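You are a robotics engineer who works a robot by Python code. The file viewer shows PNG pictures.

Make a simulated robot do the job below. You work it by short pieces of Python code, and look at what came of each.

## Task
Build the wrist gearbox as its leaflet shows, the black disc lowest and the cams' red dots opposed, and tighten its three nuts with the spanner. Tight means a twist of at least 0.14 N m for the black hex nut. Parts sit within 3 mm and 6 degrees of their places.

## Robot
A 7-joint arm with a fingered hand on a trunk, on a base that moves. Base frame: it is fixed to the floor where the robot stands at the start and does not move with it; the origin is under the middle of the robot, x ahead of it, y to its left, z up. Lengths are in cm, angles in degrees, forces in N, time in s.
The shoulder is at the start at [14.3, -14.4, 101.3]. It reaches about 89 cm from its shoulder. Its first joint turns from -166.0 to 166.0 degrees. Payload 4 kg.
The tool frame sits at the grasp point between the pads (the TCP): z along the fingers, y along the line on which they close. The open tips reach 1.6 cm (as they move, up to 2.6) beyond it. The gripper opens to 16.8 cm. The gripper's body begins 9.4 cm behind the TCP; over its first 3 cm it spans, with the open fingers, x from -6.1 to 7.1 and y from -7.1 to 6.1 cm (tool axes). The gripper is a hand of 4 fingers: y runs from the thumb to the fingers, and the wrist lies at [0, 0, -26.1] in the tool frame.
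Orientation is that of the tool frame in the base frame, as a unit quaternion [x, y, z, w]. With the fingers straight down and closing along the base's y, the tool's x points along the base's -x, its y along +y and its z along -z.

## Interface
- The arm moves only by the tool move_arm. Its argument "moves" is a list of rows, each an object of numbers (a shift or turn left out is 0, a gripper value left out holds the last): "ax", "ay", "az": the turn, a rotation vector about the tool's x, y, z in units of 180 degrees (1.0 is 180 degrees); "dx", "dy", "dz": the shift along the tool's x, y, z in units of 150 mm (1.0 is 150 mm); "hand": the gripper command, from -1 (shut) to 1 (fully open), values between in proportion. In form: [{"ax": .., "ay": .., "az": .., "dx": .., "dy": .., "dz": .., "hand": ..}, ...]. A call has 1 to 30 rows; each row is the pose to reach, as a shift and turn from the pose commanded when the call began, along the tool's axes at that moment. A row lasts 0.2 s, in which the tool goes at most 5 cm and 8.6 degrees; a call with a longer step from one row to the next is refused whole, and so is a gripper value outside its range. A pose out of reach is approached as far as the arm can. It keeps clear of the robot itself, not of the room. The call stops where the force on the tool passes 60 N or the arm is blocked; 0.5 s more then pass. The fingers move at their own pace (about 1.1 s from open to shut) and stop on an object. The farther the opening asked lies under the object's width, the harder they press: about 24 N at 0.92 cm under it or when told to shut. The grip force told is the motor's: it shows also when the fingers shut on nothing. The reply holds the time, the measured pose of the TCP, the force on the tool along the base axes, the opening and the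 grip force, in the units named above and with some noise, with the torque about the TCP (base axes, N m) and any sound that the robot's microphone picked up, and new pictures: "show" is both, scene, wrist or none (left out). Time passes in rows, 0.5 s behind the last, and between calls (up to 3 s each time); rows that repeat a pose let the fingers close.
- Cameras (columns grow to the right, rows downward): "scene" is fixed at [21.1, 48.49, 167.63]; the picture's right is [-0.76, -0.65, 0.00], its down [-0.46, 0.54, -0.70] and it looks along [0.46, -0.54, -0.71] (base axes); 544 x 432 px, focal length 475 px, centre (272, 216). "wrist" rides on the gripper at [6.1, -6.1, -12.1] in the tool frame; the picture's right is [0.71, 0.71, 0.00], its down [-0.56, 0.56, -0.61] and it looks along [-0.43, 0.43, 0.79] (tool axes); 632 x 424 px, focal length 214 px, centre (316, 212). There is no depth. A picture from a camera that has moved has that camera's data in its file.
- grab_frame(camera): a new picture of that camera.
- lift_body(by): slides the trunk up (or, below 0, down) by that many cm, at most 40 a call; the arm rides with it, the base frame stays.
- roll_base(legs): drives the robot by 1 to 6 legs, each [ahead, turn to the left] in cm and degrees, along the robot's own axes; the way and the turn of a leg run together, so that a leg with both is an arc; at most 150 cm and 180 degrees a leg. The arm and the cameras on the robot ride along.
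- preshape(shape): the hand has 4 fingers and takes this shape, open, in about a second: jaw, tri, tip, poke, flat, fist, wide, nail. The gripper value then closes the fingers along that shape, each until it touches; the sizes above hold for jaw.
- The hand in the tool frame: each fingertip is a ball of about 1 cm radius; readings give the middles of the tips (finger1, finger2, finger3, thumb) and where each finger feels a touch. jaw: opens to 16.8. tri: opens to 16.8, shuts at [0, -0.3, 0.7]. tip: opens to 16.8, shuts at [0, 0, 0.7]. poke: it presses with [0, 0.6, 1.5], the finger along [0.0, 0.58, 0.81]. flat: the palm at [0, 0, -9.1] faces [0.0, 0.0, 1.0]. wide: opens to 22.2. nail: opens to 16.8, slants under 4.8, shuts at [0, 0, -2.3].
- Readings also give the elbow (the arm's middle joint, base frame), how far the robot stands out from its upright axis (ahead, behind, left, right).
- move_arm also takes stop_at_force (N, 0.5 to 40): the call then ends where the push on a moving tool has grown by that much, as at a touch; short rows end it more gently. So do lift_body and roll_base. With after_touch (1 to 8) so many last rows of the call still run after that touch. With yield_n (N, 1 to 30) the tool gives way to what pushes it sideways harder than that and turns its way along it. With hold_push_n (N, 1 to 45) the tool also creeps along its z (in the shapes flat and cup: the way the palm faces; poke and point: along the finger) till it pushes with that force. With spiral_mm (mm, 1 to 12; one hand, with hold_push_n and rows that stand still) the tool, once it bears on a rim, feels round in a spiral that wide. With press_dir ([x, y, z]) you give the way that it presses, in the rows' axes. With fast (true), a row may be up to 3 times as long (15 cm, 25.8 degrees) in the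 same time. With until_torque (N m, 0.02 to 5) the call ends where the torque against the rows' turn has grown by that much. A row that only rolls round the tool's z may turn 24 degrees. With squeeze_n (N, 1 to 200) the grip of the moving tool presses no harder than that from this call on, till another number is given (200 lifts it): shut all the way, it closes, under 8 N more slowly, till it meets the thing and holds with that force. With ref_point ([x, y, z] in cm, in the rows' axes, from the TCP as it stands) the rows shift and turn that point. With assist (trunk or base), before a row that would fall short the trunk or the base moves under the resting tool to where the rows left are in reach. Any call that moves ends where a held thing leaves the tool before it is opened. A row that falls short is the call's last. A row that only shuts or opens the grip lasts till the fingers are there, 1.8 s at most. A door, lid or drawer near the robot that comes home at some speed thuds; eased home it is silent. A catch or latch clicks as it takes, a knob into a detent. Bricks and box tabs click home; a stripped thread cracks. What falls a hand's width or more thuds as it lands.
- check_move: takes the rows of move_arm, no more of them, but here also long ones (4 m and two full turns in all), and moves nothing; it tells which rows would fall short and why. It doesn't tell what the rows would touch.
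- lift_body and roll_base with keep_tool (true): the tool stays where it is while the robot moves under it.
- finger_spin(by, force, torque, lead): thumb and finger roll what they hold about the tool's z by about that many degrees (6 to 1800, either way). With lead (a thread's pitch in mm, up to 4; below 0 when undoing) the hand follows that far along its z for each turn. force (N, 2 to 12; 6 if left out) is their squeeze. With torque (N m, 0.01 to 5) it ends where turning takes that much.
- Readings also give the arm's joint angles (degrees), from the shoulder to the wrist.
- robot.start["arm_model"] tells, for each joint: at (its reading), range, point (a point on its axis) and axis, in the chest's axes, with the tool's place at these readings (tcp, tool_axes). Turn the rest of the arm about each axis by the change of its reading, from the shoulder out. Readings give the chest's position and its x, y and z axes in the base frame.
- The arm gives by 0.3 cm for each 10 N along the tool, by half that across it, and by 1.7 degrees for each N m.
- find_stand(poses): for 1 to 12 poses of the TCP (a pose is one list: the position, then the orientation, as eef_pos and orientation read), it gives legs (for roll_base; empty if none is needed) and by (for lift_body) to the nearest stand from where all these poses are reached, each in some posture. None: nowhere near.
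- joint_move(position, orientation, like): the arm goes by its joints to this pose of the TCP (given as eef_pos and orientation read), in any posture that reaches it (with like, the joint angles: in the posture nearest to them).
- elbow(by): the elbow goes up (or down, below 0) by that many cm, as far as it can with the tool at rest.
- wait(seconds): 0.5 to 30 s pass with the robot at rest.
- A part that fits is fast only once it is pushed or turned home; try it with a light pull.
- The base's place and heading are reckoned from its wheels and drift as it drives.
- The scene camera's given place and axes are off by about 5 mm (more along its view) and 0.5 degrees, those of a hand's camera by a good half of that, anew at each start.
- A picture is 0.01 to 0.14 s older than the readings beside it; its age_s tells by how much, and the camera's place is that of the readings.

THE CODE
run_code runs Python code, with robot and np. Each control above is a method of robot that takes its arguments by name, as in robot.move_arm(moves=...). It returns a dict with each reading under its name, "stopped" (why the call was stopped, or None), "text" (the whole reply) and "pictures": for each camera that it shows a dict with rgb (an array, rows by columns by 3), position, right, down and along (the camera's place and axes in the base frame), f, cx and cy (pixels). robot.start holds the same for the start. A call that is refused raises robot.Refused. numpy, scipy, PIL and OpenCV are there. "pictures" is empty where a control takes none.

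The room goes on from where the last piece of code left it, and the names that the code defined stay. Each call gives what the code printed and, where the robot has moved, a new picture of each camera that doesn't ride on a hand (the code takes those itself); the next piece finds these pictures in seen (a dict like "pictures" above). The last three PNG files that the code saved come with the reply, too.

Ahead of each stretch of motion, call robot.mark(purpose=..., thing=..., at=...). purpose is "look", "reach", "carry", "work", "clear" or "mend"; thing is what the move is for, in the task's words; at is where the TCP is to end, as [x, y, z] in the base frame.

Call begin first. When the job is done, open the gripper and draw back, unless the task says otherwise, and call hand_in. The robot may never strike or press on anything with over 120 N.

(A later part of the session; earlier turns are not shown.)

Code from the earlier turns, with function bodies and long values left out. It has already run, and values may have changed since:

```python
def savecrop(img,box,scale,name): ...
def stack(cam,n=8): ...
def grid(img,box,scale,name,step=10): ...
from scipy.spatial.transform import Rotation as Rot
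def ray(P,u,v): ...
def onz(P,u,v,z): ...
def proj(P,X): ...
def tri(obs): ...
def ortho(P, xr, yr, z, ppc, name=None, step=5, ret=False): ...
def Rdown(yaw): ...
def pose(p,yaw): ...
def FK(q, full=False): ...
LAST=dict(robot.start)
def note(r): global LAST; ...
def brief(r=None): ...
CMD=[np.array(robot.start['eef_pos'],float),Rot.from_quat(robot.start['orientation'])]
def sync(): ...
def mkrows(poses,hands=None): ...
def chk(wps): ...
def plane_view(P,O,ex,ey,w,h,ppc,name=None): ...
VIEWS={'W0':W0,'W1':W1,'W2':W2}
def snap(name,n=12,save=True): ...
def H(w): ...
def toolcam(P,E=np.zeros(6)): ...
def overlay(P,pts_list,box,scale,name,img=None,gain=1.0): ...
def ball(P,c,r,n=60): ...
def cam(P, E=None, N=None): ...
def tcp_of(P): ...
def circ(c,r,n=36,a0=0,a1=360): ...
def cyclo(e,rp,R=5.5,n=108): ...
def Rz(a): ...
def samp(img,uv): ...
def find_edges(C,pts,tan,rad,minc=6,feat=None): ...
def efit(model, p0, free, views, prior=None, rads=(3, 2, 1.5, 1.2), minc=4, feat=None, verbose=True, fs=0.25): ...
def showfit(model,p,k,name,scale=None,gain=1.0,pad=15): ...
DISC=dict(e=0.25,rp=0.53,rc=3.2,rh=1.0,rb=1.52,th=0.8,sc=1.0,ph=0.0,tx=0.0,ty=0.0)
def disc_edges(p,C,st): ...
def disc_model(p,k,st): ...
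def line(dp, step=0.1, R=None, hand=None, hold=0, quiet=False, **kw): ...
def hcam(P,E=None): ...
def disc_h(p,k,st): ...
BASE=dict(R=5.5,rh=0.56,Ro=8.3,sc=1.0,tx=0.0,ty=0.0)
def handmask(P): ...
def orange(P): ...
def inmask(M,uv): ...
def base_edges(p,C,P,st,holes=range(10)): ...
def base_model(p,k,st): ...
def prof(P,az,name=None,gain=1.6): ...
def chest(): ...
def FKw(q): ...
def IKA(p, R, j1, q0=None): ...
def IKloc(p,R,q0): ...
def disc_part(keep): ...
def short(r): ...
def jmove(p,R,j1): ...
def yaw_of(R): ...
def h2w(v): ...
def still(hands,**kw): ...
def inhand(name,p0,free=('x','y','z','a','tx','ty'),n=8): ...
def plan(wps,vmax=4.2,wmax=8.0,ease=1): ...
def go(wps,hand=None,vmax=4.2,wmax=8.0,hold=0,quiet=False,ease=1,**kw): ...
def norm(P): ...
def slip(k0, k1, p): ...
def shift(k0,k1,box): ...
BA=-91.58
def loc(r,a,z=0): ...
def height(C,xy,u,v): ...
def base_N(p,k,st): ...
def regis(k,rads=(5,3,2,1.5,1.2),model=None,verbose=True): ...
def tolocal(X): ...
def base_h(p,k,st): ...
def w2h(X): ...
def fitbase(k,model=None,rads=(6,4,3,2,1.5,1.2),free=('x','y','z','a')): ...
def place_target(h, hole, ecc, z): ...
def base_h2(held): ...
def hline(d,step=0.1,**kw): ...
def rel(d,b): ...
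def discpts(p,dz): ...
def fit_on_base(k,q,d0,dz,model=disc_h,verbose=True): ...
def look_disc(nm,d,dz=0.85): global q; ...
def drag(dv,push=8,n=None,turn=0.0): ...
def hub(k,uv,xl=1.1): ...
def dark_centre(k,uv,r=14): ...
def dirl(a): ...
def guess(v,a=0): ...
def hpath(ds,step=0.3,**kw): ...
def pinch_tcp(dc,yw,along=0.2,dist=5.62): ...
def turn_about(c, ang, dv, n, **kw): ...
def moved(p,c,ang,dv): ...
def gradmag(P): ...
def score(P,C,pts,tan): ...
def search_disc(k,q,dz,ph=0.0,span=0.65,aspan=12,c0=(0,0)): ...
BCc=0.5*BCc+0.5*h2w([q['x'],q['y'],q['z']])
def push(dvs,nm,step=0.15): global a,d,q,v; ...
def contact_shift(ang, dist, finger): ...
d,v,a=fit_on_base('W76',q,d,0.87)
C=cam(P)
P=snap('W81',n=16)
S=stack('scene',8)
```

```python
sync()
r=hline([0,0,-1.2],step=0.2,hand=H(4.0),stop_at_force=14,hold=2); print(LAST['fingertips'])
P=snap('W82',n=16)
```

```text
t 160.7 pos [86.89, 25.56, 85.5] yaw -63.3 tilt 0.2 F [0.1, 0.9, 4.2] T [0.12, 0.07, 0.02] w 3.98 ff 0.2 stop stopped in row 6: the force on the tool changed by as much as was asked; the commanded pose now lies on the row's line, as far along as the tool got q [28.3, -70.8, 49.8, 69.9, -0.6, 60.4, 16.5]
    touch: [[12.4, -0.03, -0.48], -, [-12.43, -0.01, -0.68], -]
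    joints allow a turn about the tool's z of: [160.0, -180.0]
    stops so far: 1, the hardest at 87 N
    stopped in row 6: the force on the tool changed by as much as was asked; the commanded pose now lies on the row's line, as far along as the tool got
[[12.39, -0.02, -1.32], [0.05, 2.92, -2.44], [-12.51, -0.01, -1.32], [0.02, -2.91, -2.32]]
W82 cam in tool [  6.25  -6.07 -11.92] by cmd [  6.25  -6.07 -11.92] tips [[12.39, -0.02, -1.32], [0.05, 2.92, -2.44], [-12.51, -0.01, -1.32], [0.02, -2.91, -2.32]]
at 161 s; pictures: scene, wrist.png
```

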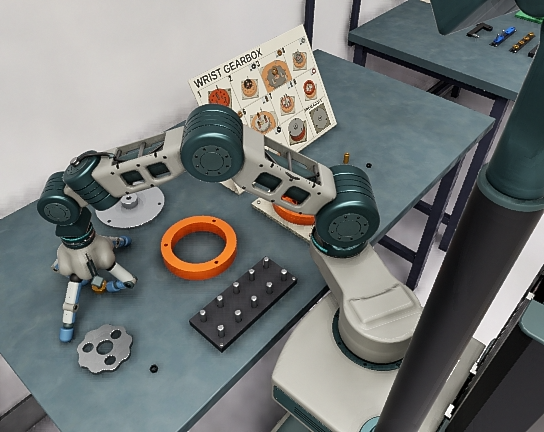

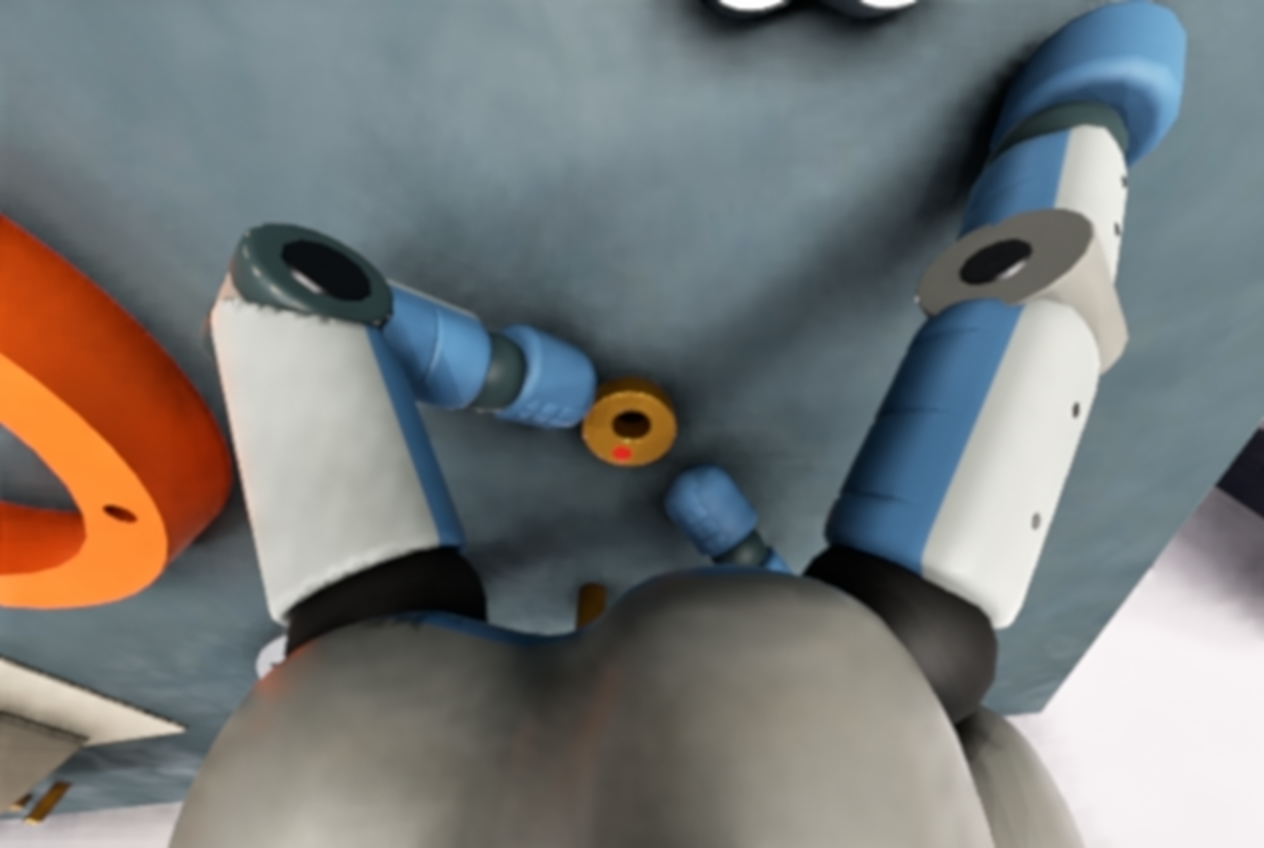

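```python
robot.mark(purpose='mend',thing='first cam',at=[86.9,25.5,87.7])
sync()
go([(CMD[0]+[0,0,1.5],CMD[1]),(np.array([86.87,25.5,89.0]),Rdown(-41))],hand=H(4.0),vmax=1.5,quiet=True,squeeze_n=200)
r=note(robot.preshape(shape='tip')); print(r['fingertips'],r['grip_width'])
r=still([H(4.2)]); print(r['fingertips'])
P=snap('W83',n=16)
ortho(hcam(P),(-4,4),(-4,4),86.85-LAST['eef_pos'][2],100,'b.png',step=1)
```

```text
[[12.39, -0.02, -1.32], [-0.02, 8.85, 0.8], [-12.43, 0.04, -1.27], [0.01, -9.25, 0.7]] 16.52
t 165.3 pos [86.87, 25.5, 88.58] yaw -41.1 tilt 0.3 F [-0.3, -0.5, -0.9] T [-0.02, -0.01, 0.0] w 4.17 ff 0.0 stop None q [27.6, -70.5, 46.2, 69.6, 0.7, 64.4, -6.4]
    mean force: [0.01, 0.08, -0.04]
    joints allow a turn about the tool's z of: [180.0, -160.0]
    stops so far: 1, the hardest at 87 N
[[12.2, -0.05, -1.21], [0.06, 2.89, 0.54], [-12.28, 0.03, -1.31], [0.06, -2.92, 0.67]]
W83 cam in tool [  6.15  -6.06 -12.05] by cmd [  6.2   -6.01 -11.63] tips [[12.2, -0.05, -1.21], [0.06, 2.89, 0.54], [-12.28, 0.03, -1.31], [0.06, -2.92, 0.67]]
at 165 s; pictures: scene, wrist.png, b.png
```

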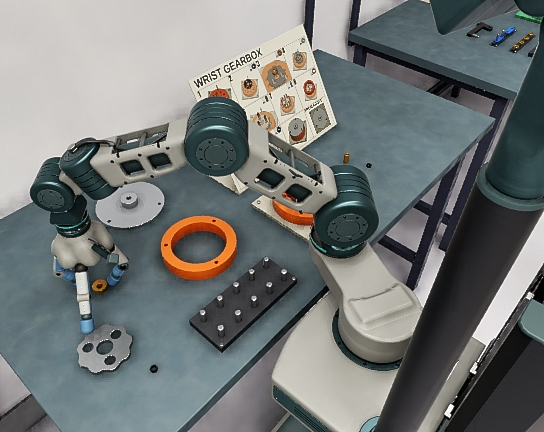

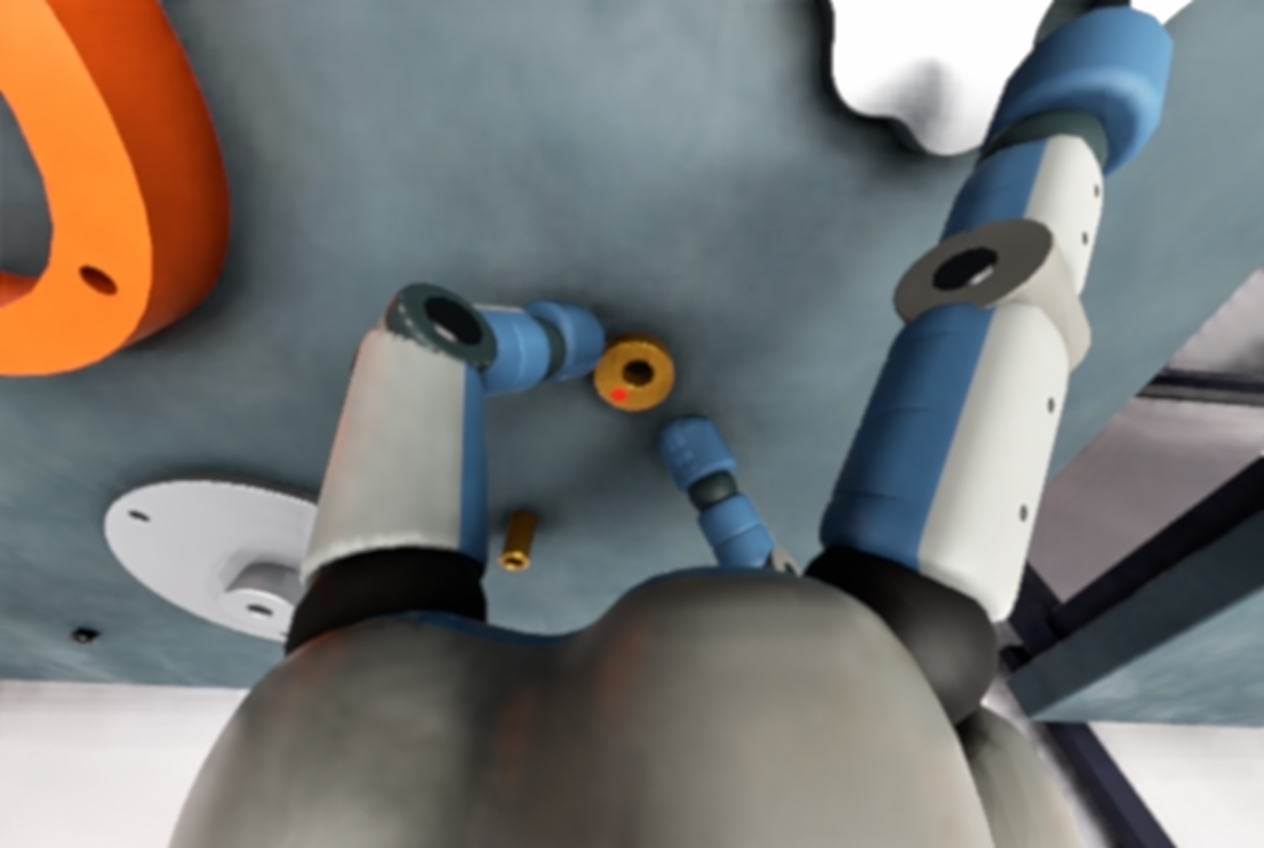

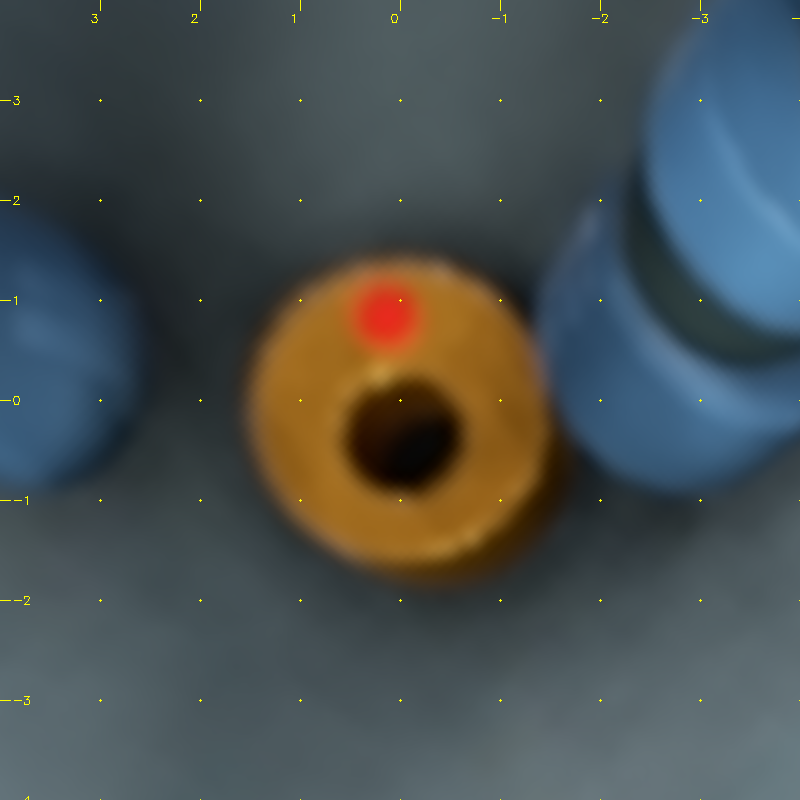

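```python
robot.mark(purpose='reach',thing='first cam',at=[86.8,25.55,87.6])
sync()
r=hline([-0.1,0,-0.8],step=0.4,hand=H(3.6),quiet=True)
r=still([H(3.6)]*2+[-1]*6,hold_push_n=3,squeeze_n=4); print(r['fingertips'])
P=snap('W84',n=16)
ortho(hcam(P),(-4,4),(-4,4),86.85-LAST['eef_pos'][2],100,'b.png',step=1)
```

```text
t 168.1 pos [86.8, 25.47, 87.85] yaw -41.1 tilt 0.2 F [-0.2, 0.0, 2.7] T [-0.02, 0.0, 0.01] w 2.42 ff 3.8 stop None q [27.8, -70.8, 46.8, 70.2, 0.6, 63.1, -6.2]
    mean force: [-0.2, -0.3, 2.81]
    touch: [-, [-0.02, 1.72, 0.94], -, [0.09, -1.62, 0.98]]
    joints allow a turn about the tool's z of: [180.0, -160.0]
    stops so far: 1, the hardest at 87 N
[[11.14, 0.04, -0.3], [0.03, 2.25, 0.76], [-10.91, 0.05, -0.11], [0.0, -2.16, 0.71]]
W84 cam in tool [  6.24  -5.99 -12.06] by cmd [  6.17  -6.09 -12.12] tips [[11.14, 0.04, -0.3], [0.03, 2.25, 0.76], [-10.91, 0.05, -0.11], [0.0, -2.16, 0.71]]
at 168 s; pictures: scene, wrist.png, b.png
```

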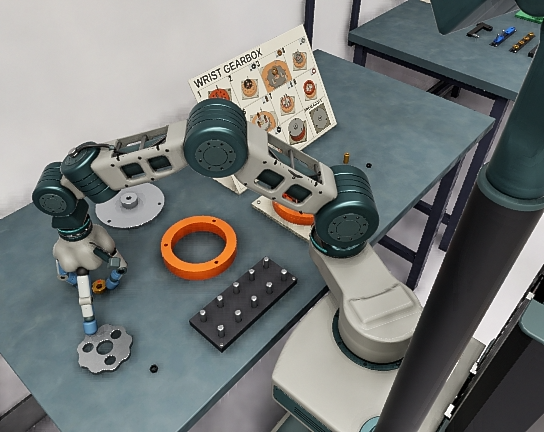

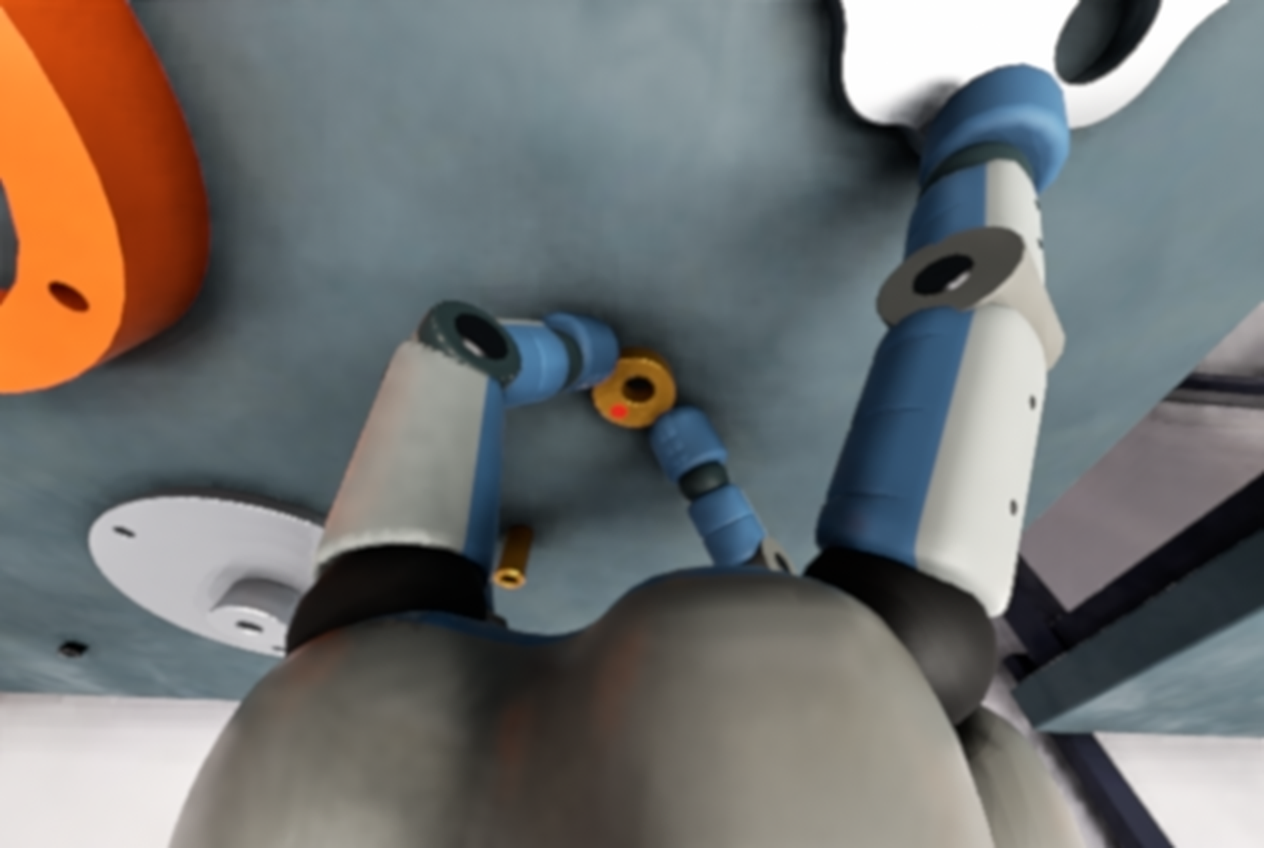

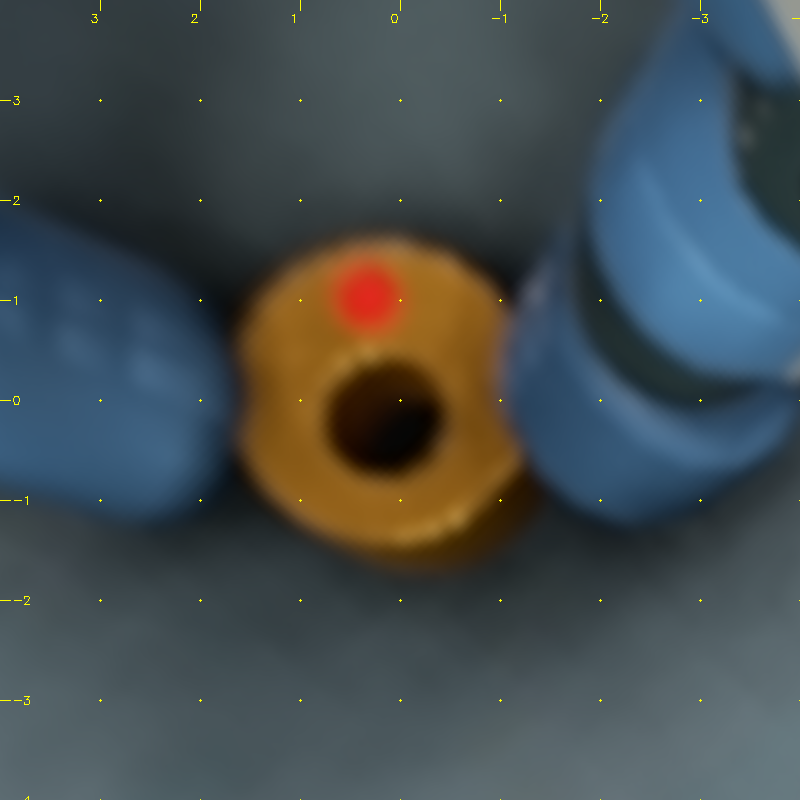

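```python
robot.mark(purpose='carry',thing='first cam',at=[70,-22.8,92.5])
sync()
r=hline([0,0,2.4],step=0.8,hand=-1); print(r['fingertips'])
P=snap('W85',n=16)
ortho(hcam(P),(-4,4),(-4,4),-0.9,100,'b.png',step=1)
```

```text
t 169.1 pos [86.73, 25.43, 90.15] yaw -41.1 tilt 0.3 F [-0.5, 0.0, -1.4] T [-0.02, 0.01, -0.02] w 2.37 ff 4.0 stop None q [27.1, -70.1, 44.4, 69.8, 0.7, 66.0, -6.3]
    touch: [-, [0.01, 1.58, 0.94], -, [0.06, -1.35, 0.85]]
    joints allow a turn about the tool's z of: [180.0, -160.0]
    stops so far: 1, the hardest at 87 N
[[10.73, -0.03, -0.01], [0.03, 2.25, 0.76], [-10.68, -0.05, 0.0], [-0.03, -2.12, 0.7]]
W85 cam in tool [  6.22  -5.85 -11.91] by cmd [  6.26  -5.9  -11.82] tips [[10.73, -0.03, -0.01], [0.03, 2.25, 0.76], [-10.68, -0.05, 0.0], [-0.03, -2.12, 0.7]]
at 169 s; pictures: scene, wrist.png, b.png
```

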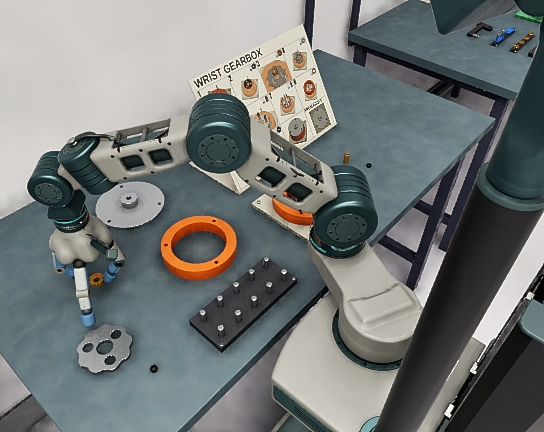

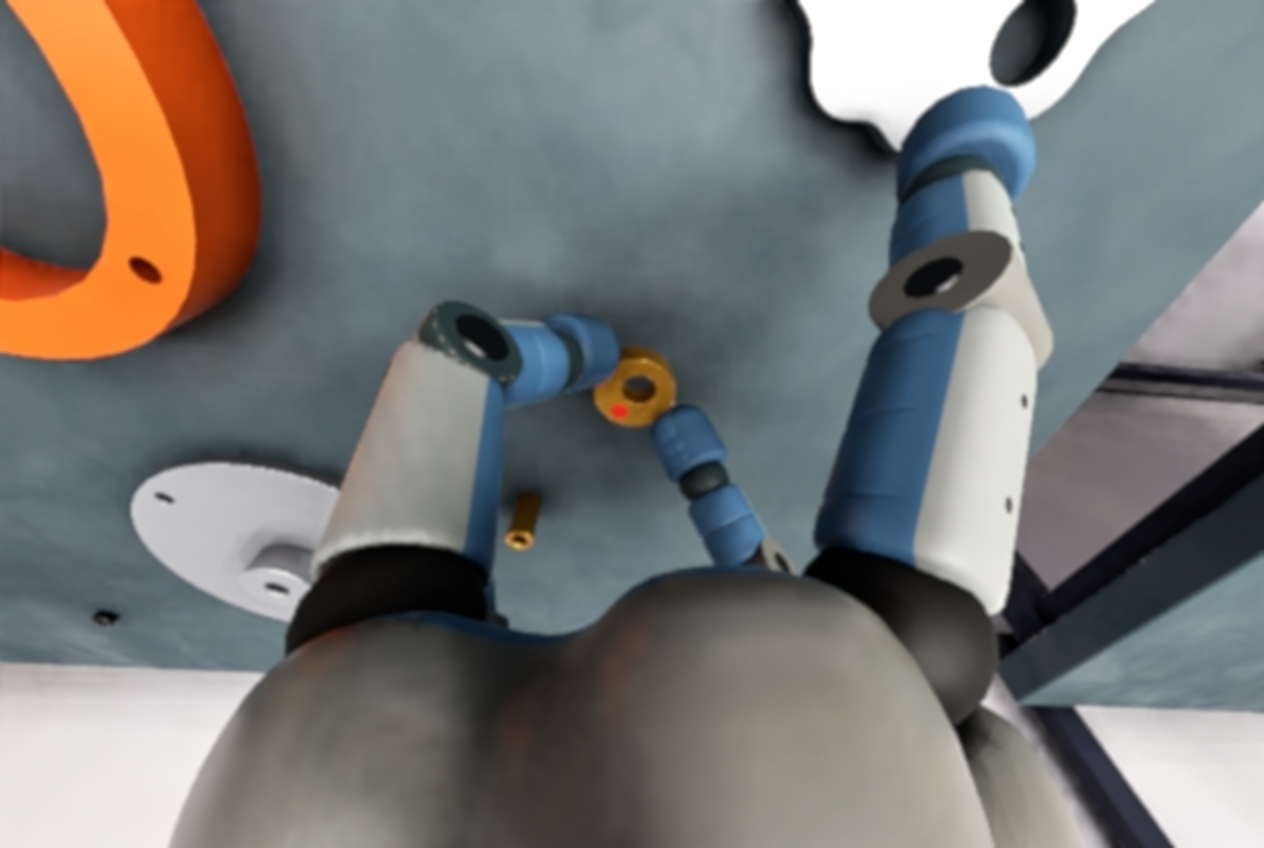

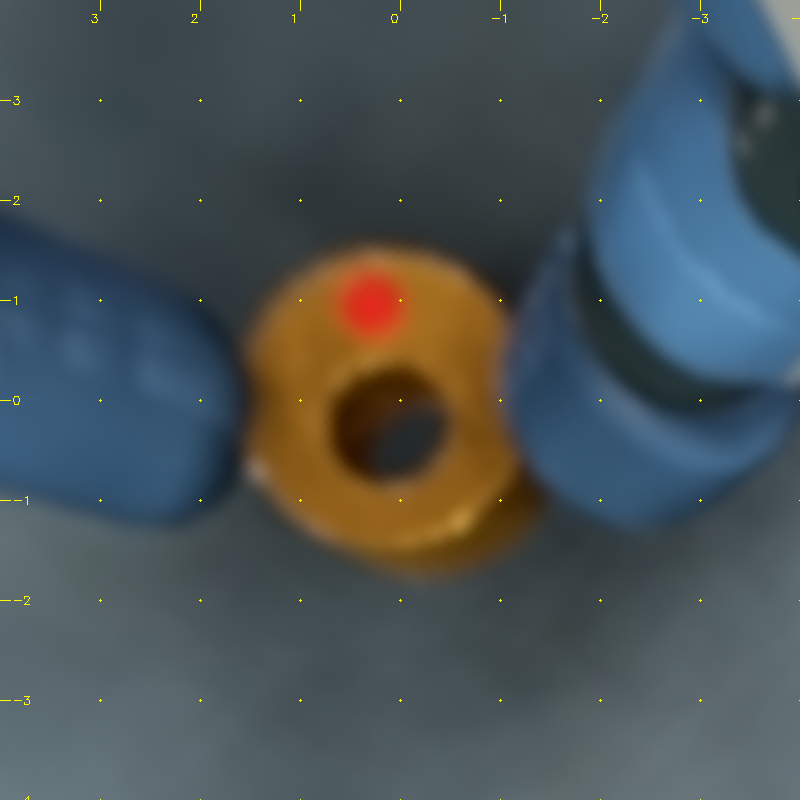

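```python
yw=BA-8.3
go([(np.array([84,22,95.]),Rdown(-47)),(np.array([73,-3,98.5]),Rdown(-78)),(np.array([70.0,-21.0,98.3]),Rdown(-98)),(np.array([69.9,-22.95,97.0]),Rdown(yw))],hand=-1,vmax=3.6)
print(LAST['fingertips'])
P=snap('W86',n=16)
print(BASE,DISC)
```

```text
t 173.0 pos [70.04, -23.16, 97.04] yaw -99.8 tilt 0.2 F [0.9, 0.5, -0.9] T [-0.01, 0.04, 0.02] w 2.46 ff 3.8 stop None q [86.5, -75.3, 6.5, 112.9, 0.4, 60.6, -1.7]
    touch: [-, [-0.01, 1.65, 0.81], -, [0.04, -1.38, 0.78]]
    joints allow a turn about the tool's z of: [170.0, -170.0]
    stops so far: 1, the hardest at 87 N
[[10.73, -0.03, -0.01], [0.03, 2.25, 0.76], [-10.68, -0.05, 0.0], [-0.09, -2.21, 0.73]]
W86 cam in tool [  6.37  -6.11 -12.11] by cmd [  6.21  -5.94 -12.13] tips [[10.73, -0.03, -0.01], [0.03, 2.25, 0.76], [-10.68, -0.05, 0.0], [-0.09, -2.21, 0.73]]
{'R': 5.5, 'rh': 0.565, 'Ro': 8.26, 'sc': 1.0, 'tx': 0.0, 'ty': 0.0} {'e': 0.245, 'rp': 0.5, 'rc': 3.2, 'rh': 0.99, 'rb': 1.55, 'th': 0.8, 'sc': 0.962, 'ph': 0.0, 'tx': 0.0, 'ty': 0.0}
at 173 s; pictures: scene, wrist.png
```

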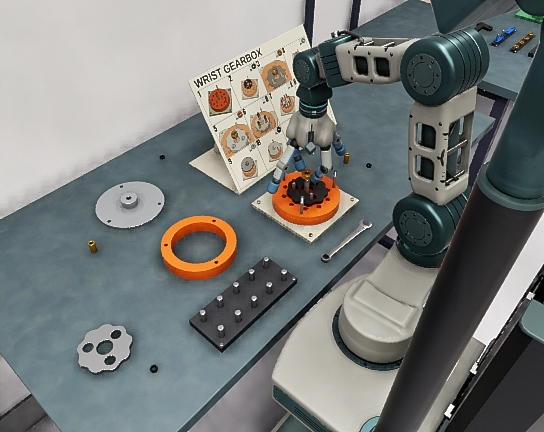

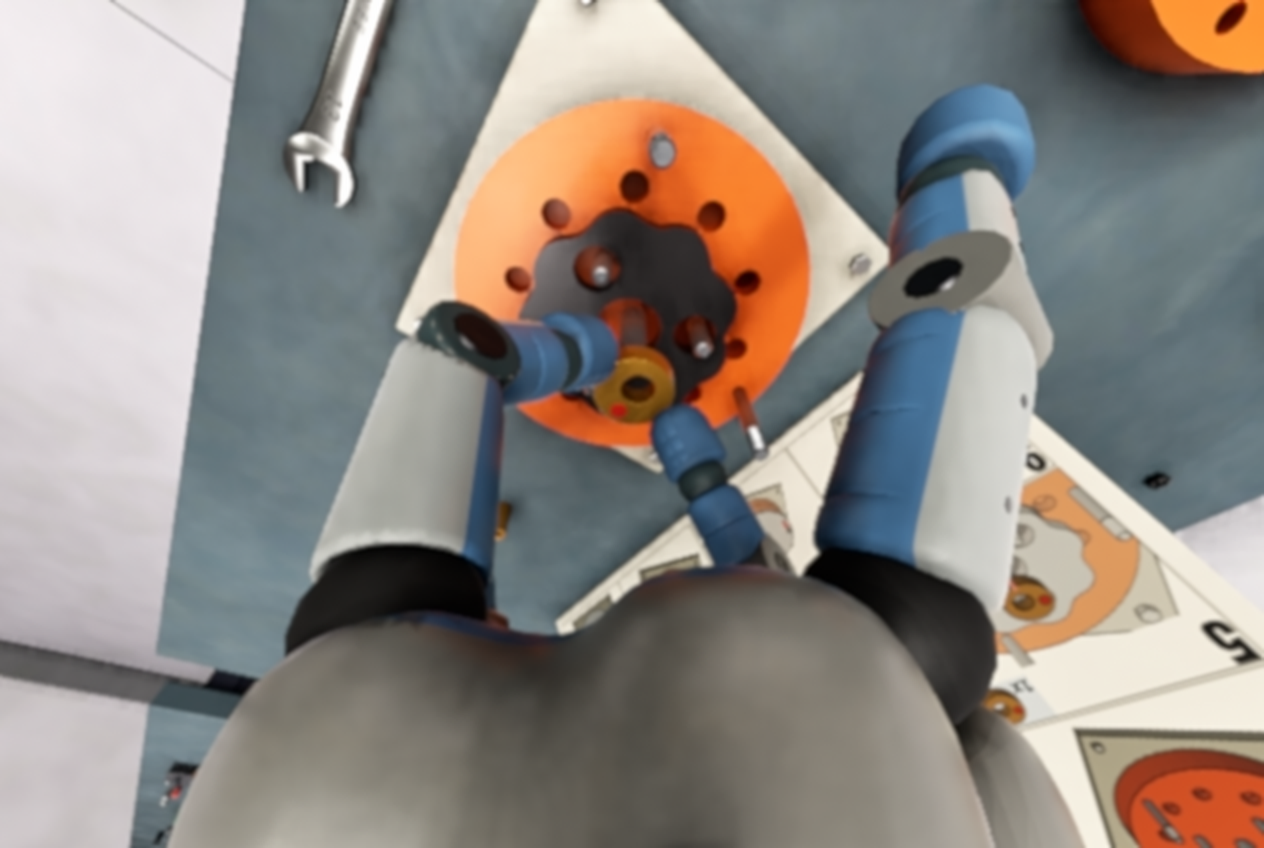

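```python
b=w2h(BCc); print(b)
dd=dict(d,x=b[0]+0.3,y=b[1],z=b[2]+0.87)
q=efit(base_h2(dd),dict(BASE,x=b[0],y=b[1],z=b[2],a=BA-yaw_of(CMD[1])),['x','y','z','a'],['W86'],rads=(6,4,3,2,1.5,1.2))
showfit(base_h2(dd),q,'W86','a.png')
ortho(hcam(VIEWS['W86']),(-3,3),(-3,3),-0.9,140,'b.png',step=1);
```

```text
[-0.18  0.02 -7.18]
x=-0.086(0.003) y=-0.078(0.004) z=-7.236(0.010) a=8.066(0.054) | n [156] rms 0.23
at 173 s; pictures: a.png, b.png
```

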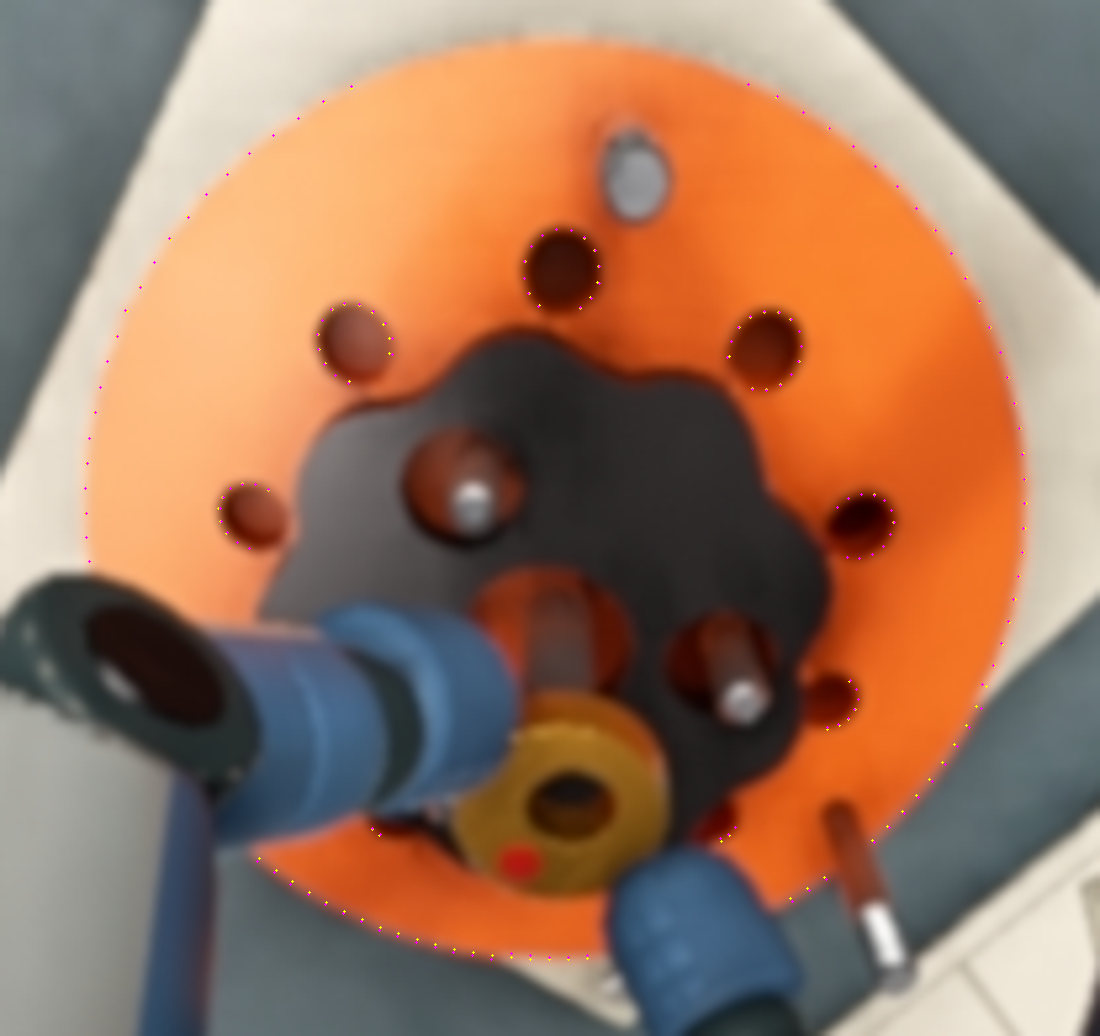

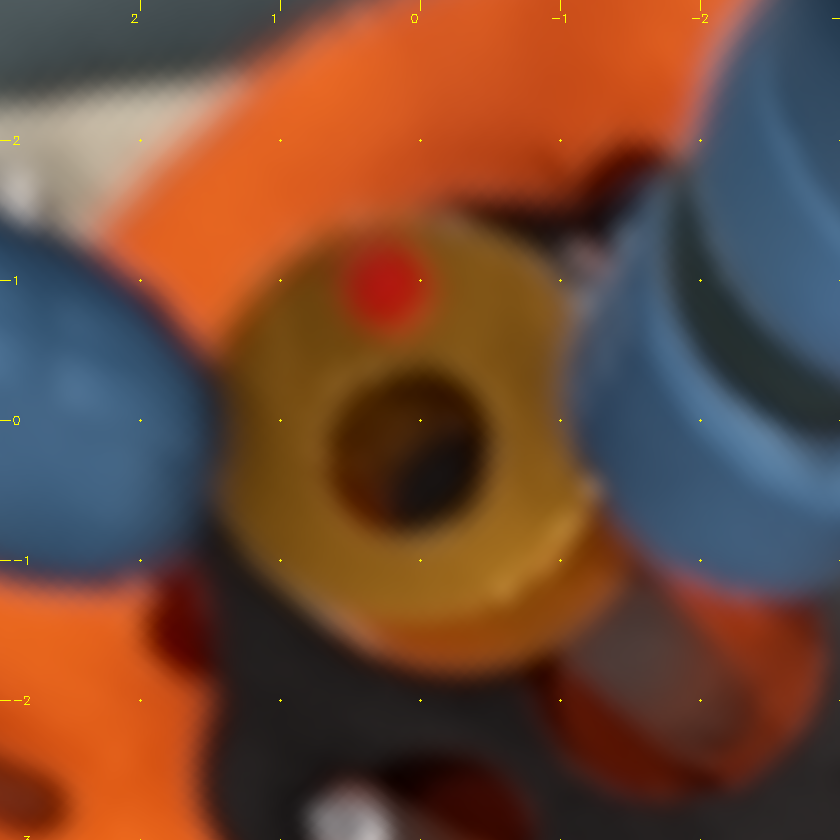

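```python
CMD[1]=Rdown(yaw_of(CMD[1])-0.5)*Rot.identity() if False else CMD[1]
p0=CMD[0].copy(); M=Rz(yaw_of(CMD[1])); R1=Rdown(yaw_of(CMD[1])-0.4)
go([(p0+M@np.array([0.125,-0.14,-0.3]),R1),(p0+M@np.array([0.125,-0.14,-1.7]),R1)],hand=-1,vmax=0.3,ease=0,stop_at_force=3.5)
print(LAST['fingertips'])
P=snap('W87',n=16)
q=efit(base_h2(dd),dict(q,x=q['x']-0.125,y=q['y']+0.14,z=q['z']+1.7),['x','y','z','a'],['W87'],rads=(6,4,3,2,1.5,1.2))
ortho(hcam(VIEWS['W87']),(-3,3),(-3,3),-0.9,140,'b.png',step=1);
```

```text
t 174.5 pos [69.87, -23.04, 95.42] yaw -100.2 tilt 0.3 F [-0.9, -0.1, -0.4] T [0.0, 0.04, -0.04] w 2.47 ff 4.0 stop None q [86.7, -75.5, 7.8, 115.0, 0.6, 57.2, -1.2]
    touch: [-, [0.0, 1.39, 0.87], -, [-0.04, -1.34, 0.78]]
    joints allow a turn about the tool's z of: [170.0, -170.0]
    stops so far: 1, the hardest at 87 N
[[10.73, -0.03, -0.01], [0.04, 2.2, 0.73], [-10.68, -0.05, 0.0], [-0.09, -2.21, 0.73]]
W87 cam in tool [  6.13  -6.16 -11.84] by cmd [  6.2   -6.02 -11.94] tips [[10.73, -0.03, -0.01], [0.04, 2.2, 0.73], [-10.68, -0.05, 0.0], [-0.09, -2.21, 0.73]]
x=-0.158(0.003) y=0.100(0.004) z=-5.489(0.008) a=8.581(0.049) | n [161] rms 0.22
at 175 s; pictures: scene, wrist.png, b.png
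```

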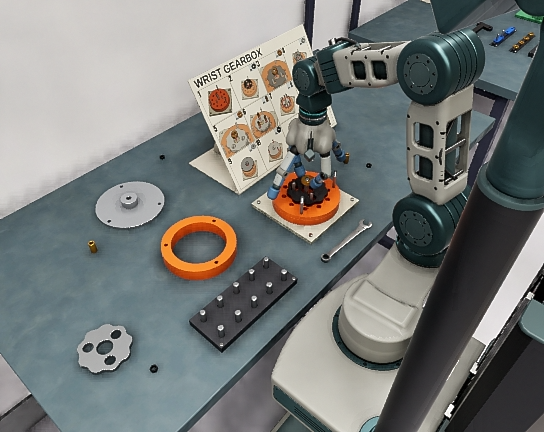

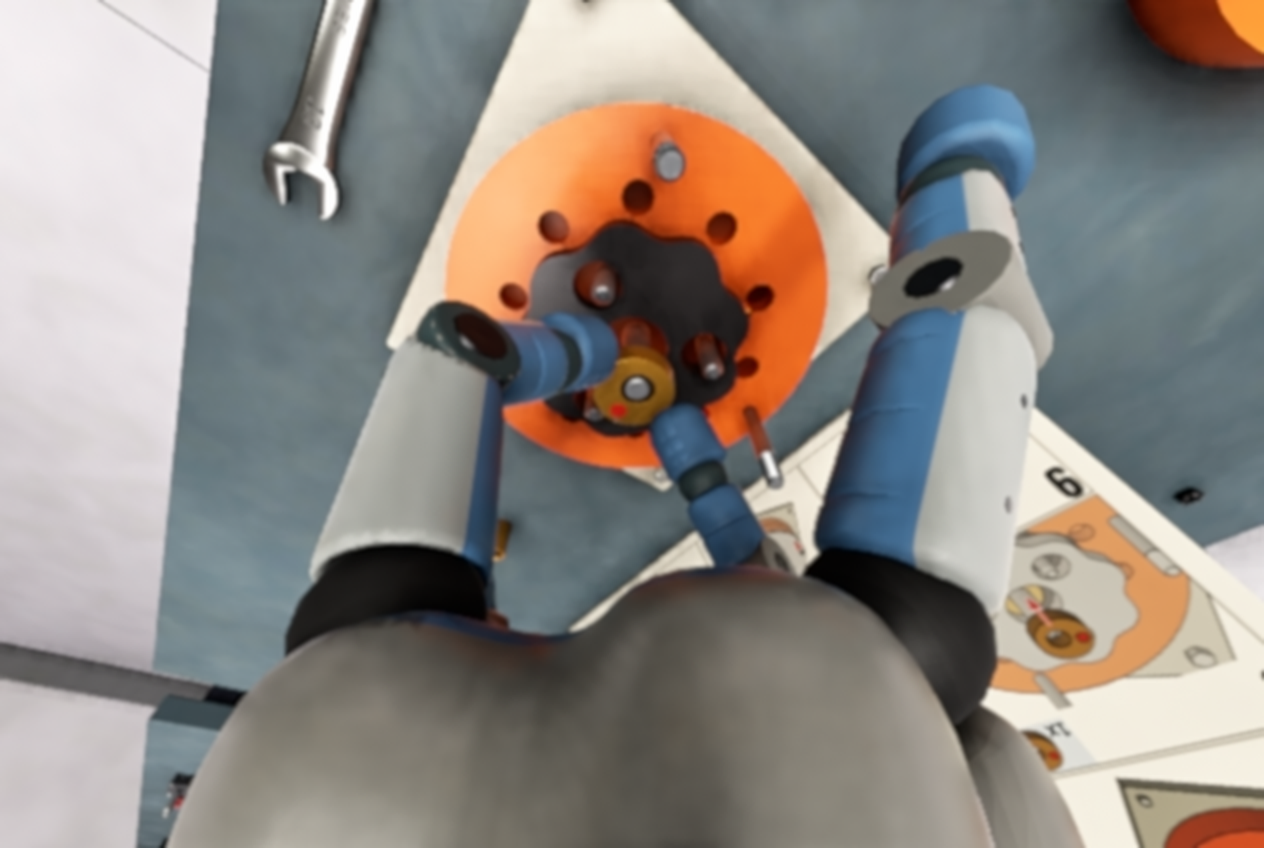

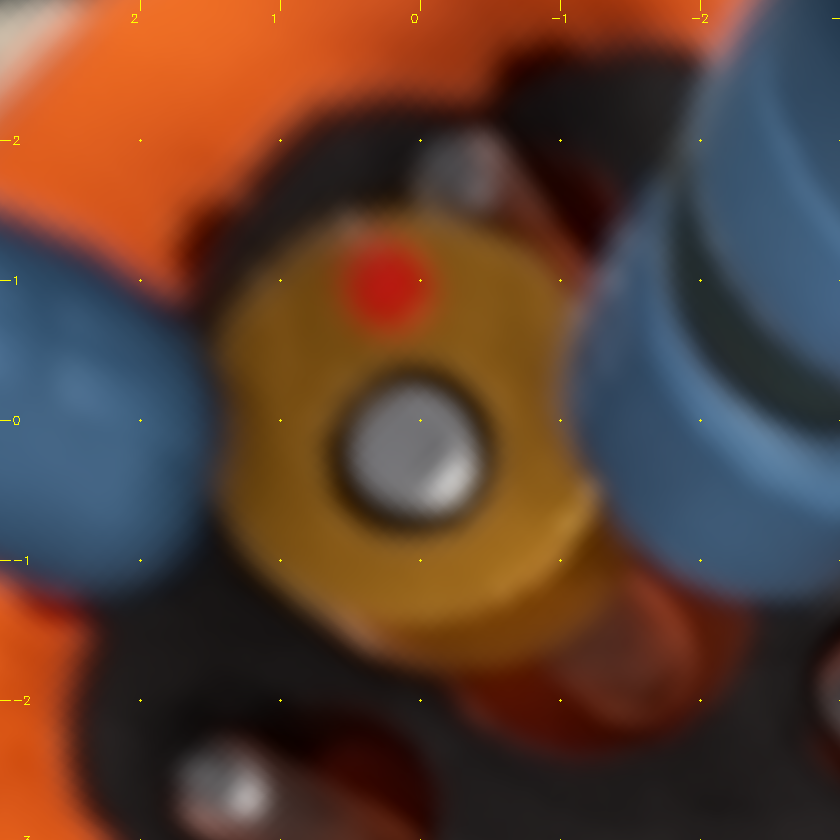

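```python
r=hline([0.03,0.01,-1.8],step=0.45,hand=-1,stop_at_force=3.5)
robot.mark(purpose='clear',thing='first cam',at=list(map(float,CMD[0]+[0,0,4])))
r=still([H(4.0)]); print(LAST['fingertips'])
P=snap('W88',n=16)
q=efit(base_h2(dd),dict(q,z=q['z']+1.8),['x','y','z','a'],['W88'],rads=(6,4,3,2,1.5,1.2))
ortho(hcam(VIEWS['W88']),(-4,4),(-4,4),q['z']+0.9,120,'b.png',step=1);
```

```text
t 176.0 pos [69.87, -23.09, 93.57] yaw -100.2 tilt 0.3 F [-0.4, -0.6, -1.1] T [0.03, -0.04, -0.01] w 2.47 ff 4.2 stop None q [86.7, -75.5, 9.6, 116.7, 0.5, 53.7, -1.3]
    touch: [-, [0.0, 1.5, 0.95], -, [0.05, -1.37, 0.86]]
    joints allow a turn about the tool's z of: [170.0, -170.0]
    stops so far: 1, the hardest at 87 N
t 177.3 pos [69.88, -23.09, 93.56] yaw -100.2 tilt 0.3 F [-0.6, -0.1, 0.5] T [-0.01, 0.01, 0.0] w 3.9 ff 0.0 stop None q [86.7, -75.4, 9.6, 116.7, 0.6, 53.7, -1.3]
    mean force: [-0.24, 0.08, -0.2]
    joints allow a turn about the tool's z of: [170.0, -170.0]
    stops so far: 1, the hardest at 87 N
[[12.29, 0.0, -1.2], [0.09, 2.91, 0.69], [-12.46, -0.02, -1.21], [0.05, -2.97, 0.7]]
W88 cam in tool [  6.33  -6.07 -11.98] by cmd [  6.39  -5.93 -12.02] tips [[12.29, 0.0, -1.2], [0.09, 2.91, 0.69], [-12.46, -0.02, -1.21], [0.05, -2.97, 0.7]]
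x=-0.194(0.003) y=0.097(0.004) z=-3.652(0.007) a=8.573(0.055) | n [151] rms 0.23
at 177 s; pictures: scene, wrist.png, b.png
```

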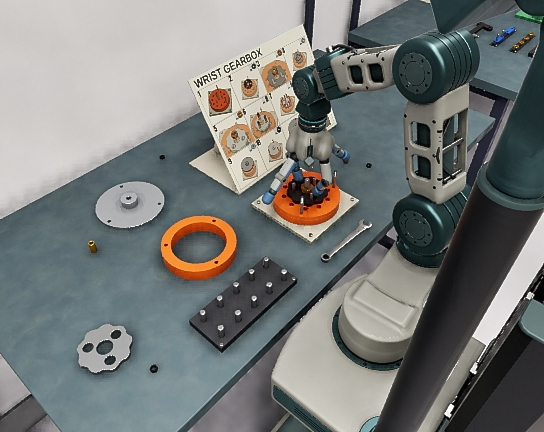

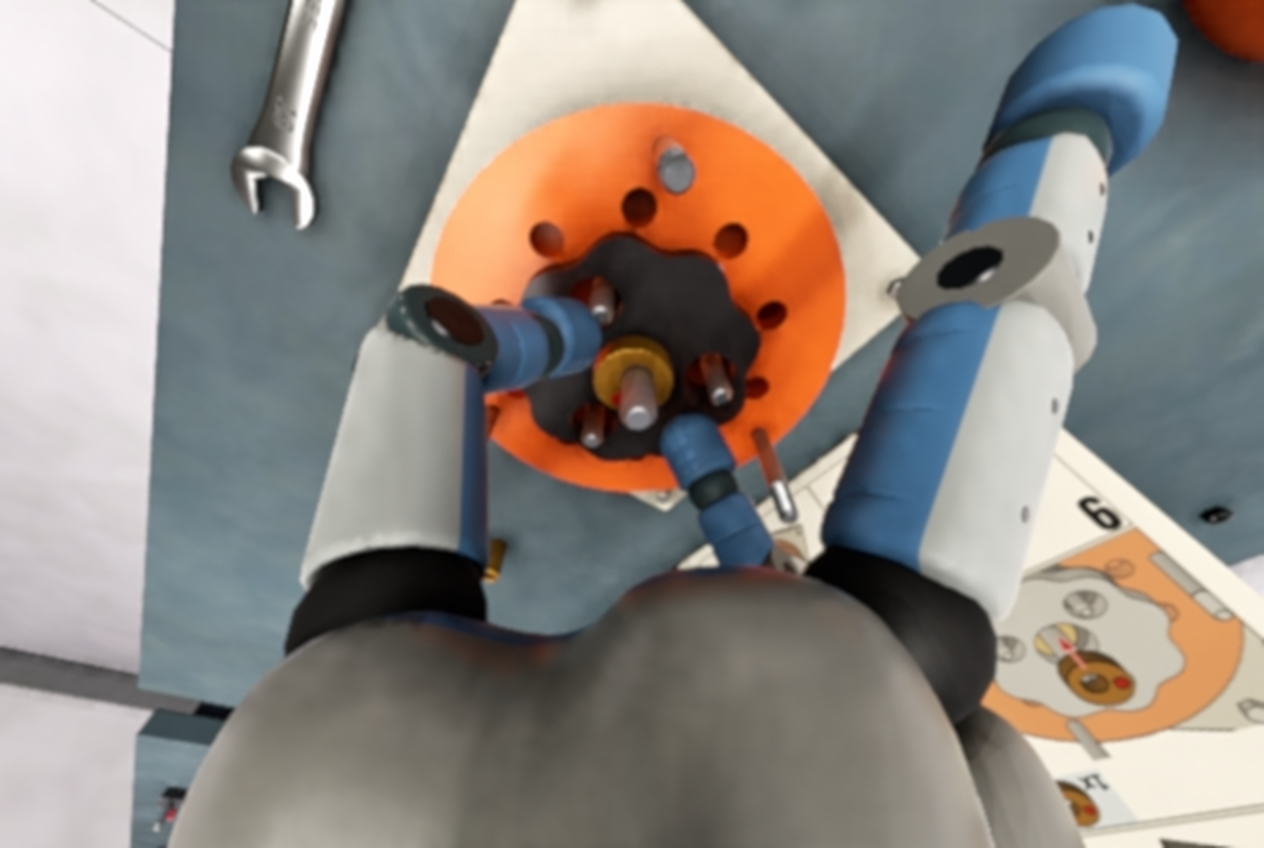

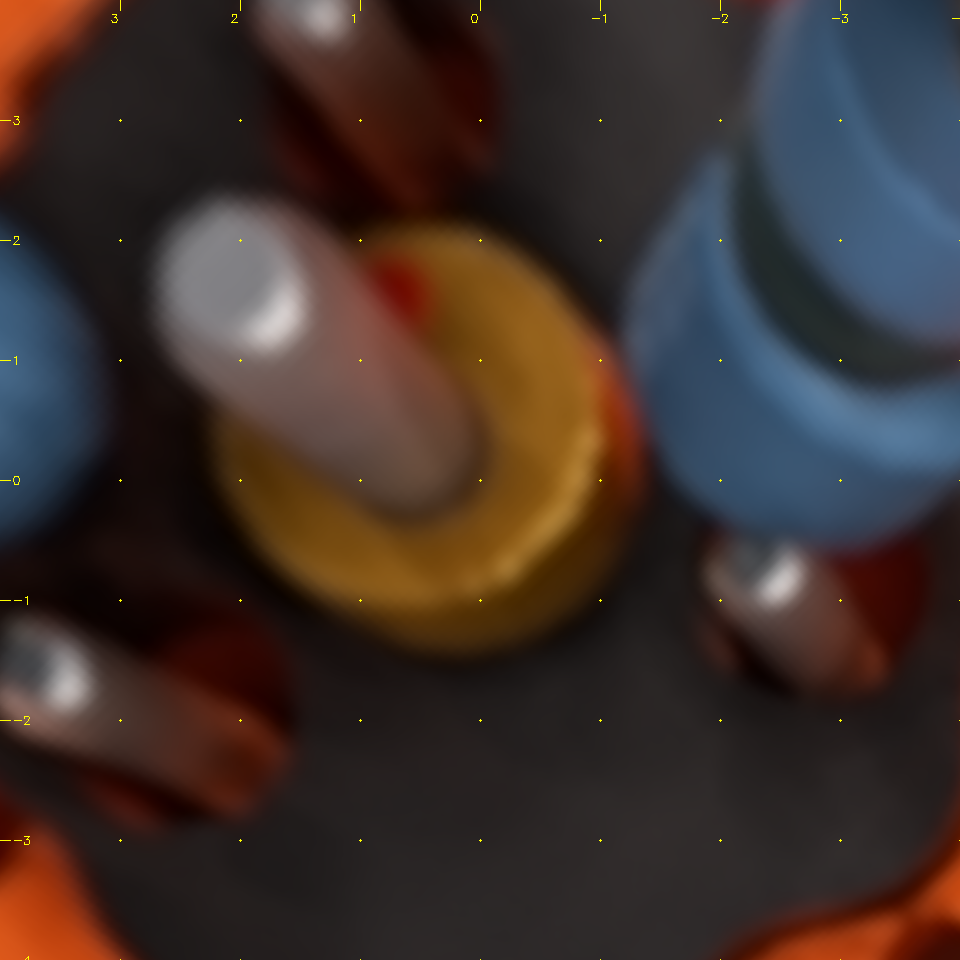

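```python
def masked(model,maskfn):
    def m(p,k,st):
        C,pts,tan,ok,st2=model(p,k,None if st is None else st[0])
        ok2=ok&maskfn(C,pts,k) if st is None else st[1]
        return C,pts,tan,ok2,(st2,ok2)
    return m
def hides_cyl(C,pts,c,r,z0,z1):
    # True where the sight line to pts passes through an upright cylinder
    o=C['position']; v=pts-o; hit=np.zeros(len(pts),bool)
    for z in np.arange(z0,z1+1e-6,0.1):
        t=(z-o[2])/v[:,2]; X=o+v*t[:,None]
        hit|=(np.hypot(X[:,0]-c[0],X[:,1]-c[1])<r)&(t<1.0+1e-3)
    return hit
def hq(q,r,ang,z=0): return np.array([q['x'],q['y'],q['z']])+Rz(q['a']+ang)@np.array([r,0,z])
def nohand(C,pts,k):
    P=VIEWS[k]
    if '_hm' not in P: P['_hm']=handmask(P)
    return ~inmask(P['_hm'],proj(C,pts))
def posts(C,pts,q,m=0.12,zlo=0.0):
    h=hides_cyl(C,pts,hq(q,0,0),0.5+m,q['z']+zlo,q['z']+4.6)
    for a_ in (0,120,240): h|=hides_cyl(C,pts,hq(q,3.1,a_),0.35+m,q['z']+zlo,q['z']+2.6)
    for a_ in (90,210,330): h|=hides_cyl(C,pts,hq(q,7.2,a_),0.4+m,q['z'],q['z']+5.2)
    return h
mf=lambda C,pts,k: nohand(C,pts,k)&~posts(C,pts,q)&~hides_cyl(C,pts,hq(q,0.245,0),1.7,q['z']+0.8,q['z']+1.9)
dm=masked(disc_h,mf)
c=hq(q,0.29,3,0.87)
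d=efit(dm,dict(d,x=c[0],y=c[1],z=c[2],a=q['a']+2.6),['x','y','a','sc'],['W88'],minc=2,rads=(3,2,1.5,1.2)); print(rel(d,q))
showfit(dm,d,'W88','a.png',gain=1.8)
def cam_h(p,k,st):
    C=hcam(VIEWS[k]); c=np.array([p['x'],p['y'],p['z']])
    pts,tan,nn=circ((0,0,0),p['r'],48)
    M=Rot.from_rotvec(np.radians([p['tx'],p['ty'],0])).as_matrix()
    if st is None:
        v=C['position']-(pts+c); v/=np.linalg.norm(v,axis=1)[:,None]; st=(nn*v).sum(1)>0
    pts=pts.copy(); pts[st,2]-=p['th']
    return C,pts@M.T+c,tan@M.T,np.ones(len(pts),bool),st
cm=masked(cam_h,lambda C,pts,k: nohand(C,pts,k)&~posts(C,pts,q,zlo=1.8))
c=hq(q,0.245,0,1.7)
cf=efit(cm,dict(x=c[0],y=c[1],z=c[2],r=1.48,th=0.85,tx=0,ty=0),['x','y','r'],['W88'],minc=3,rads=(3,2,1.5,1.2))
print(Rz(-q['a'])@(np.array([cf['x'],cf['y'],cf['z']])-hq(q,0,0)))
showfit(cm,cf,'W88','b.png',gain=1.6)
```

```text
x=0.137(0.005) y=0.169(0.004) a=11.213(0.100) sc=0.965(0.001) | n [121] rms 0.26
(array([0.34, 0.02, 0.87]), np.float64(2.6399597640733887))
x=0.149(0.007) y=0.230(0.007) r=1.551(0.005) | n [35] rms 0.18
[0.36 0.08 1.7 ]
at 177 s; pictures: a.png, b.png
```

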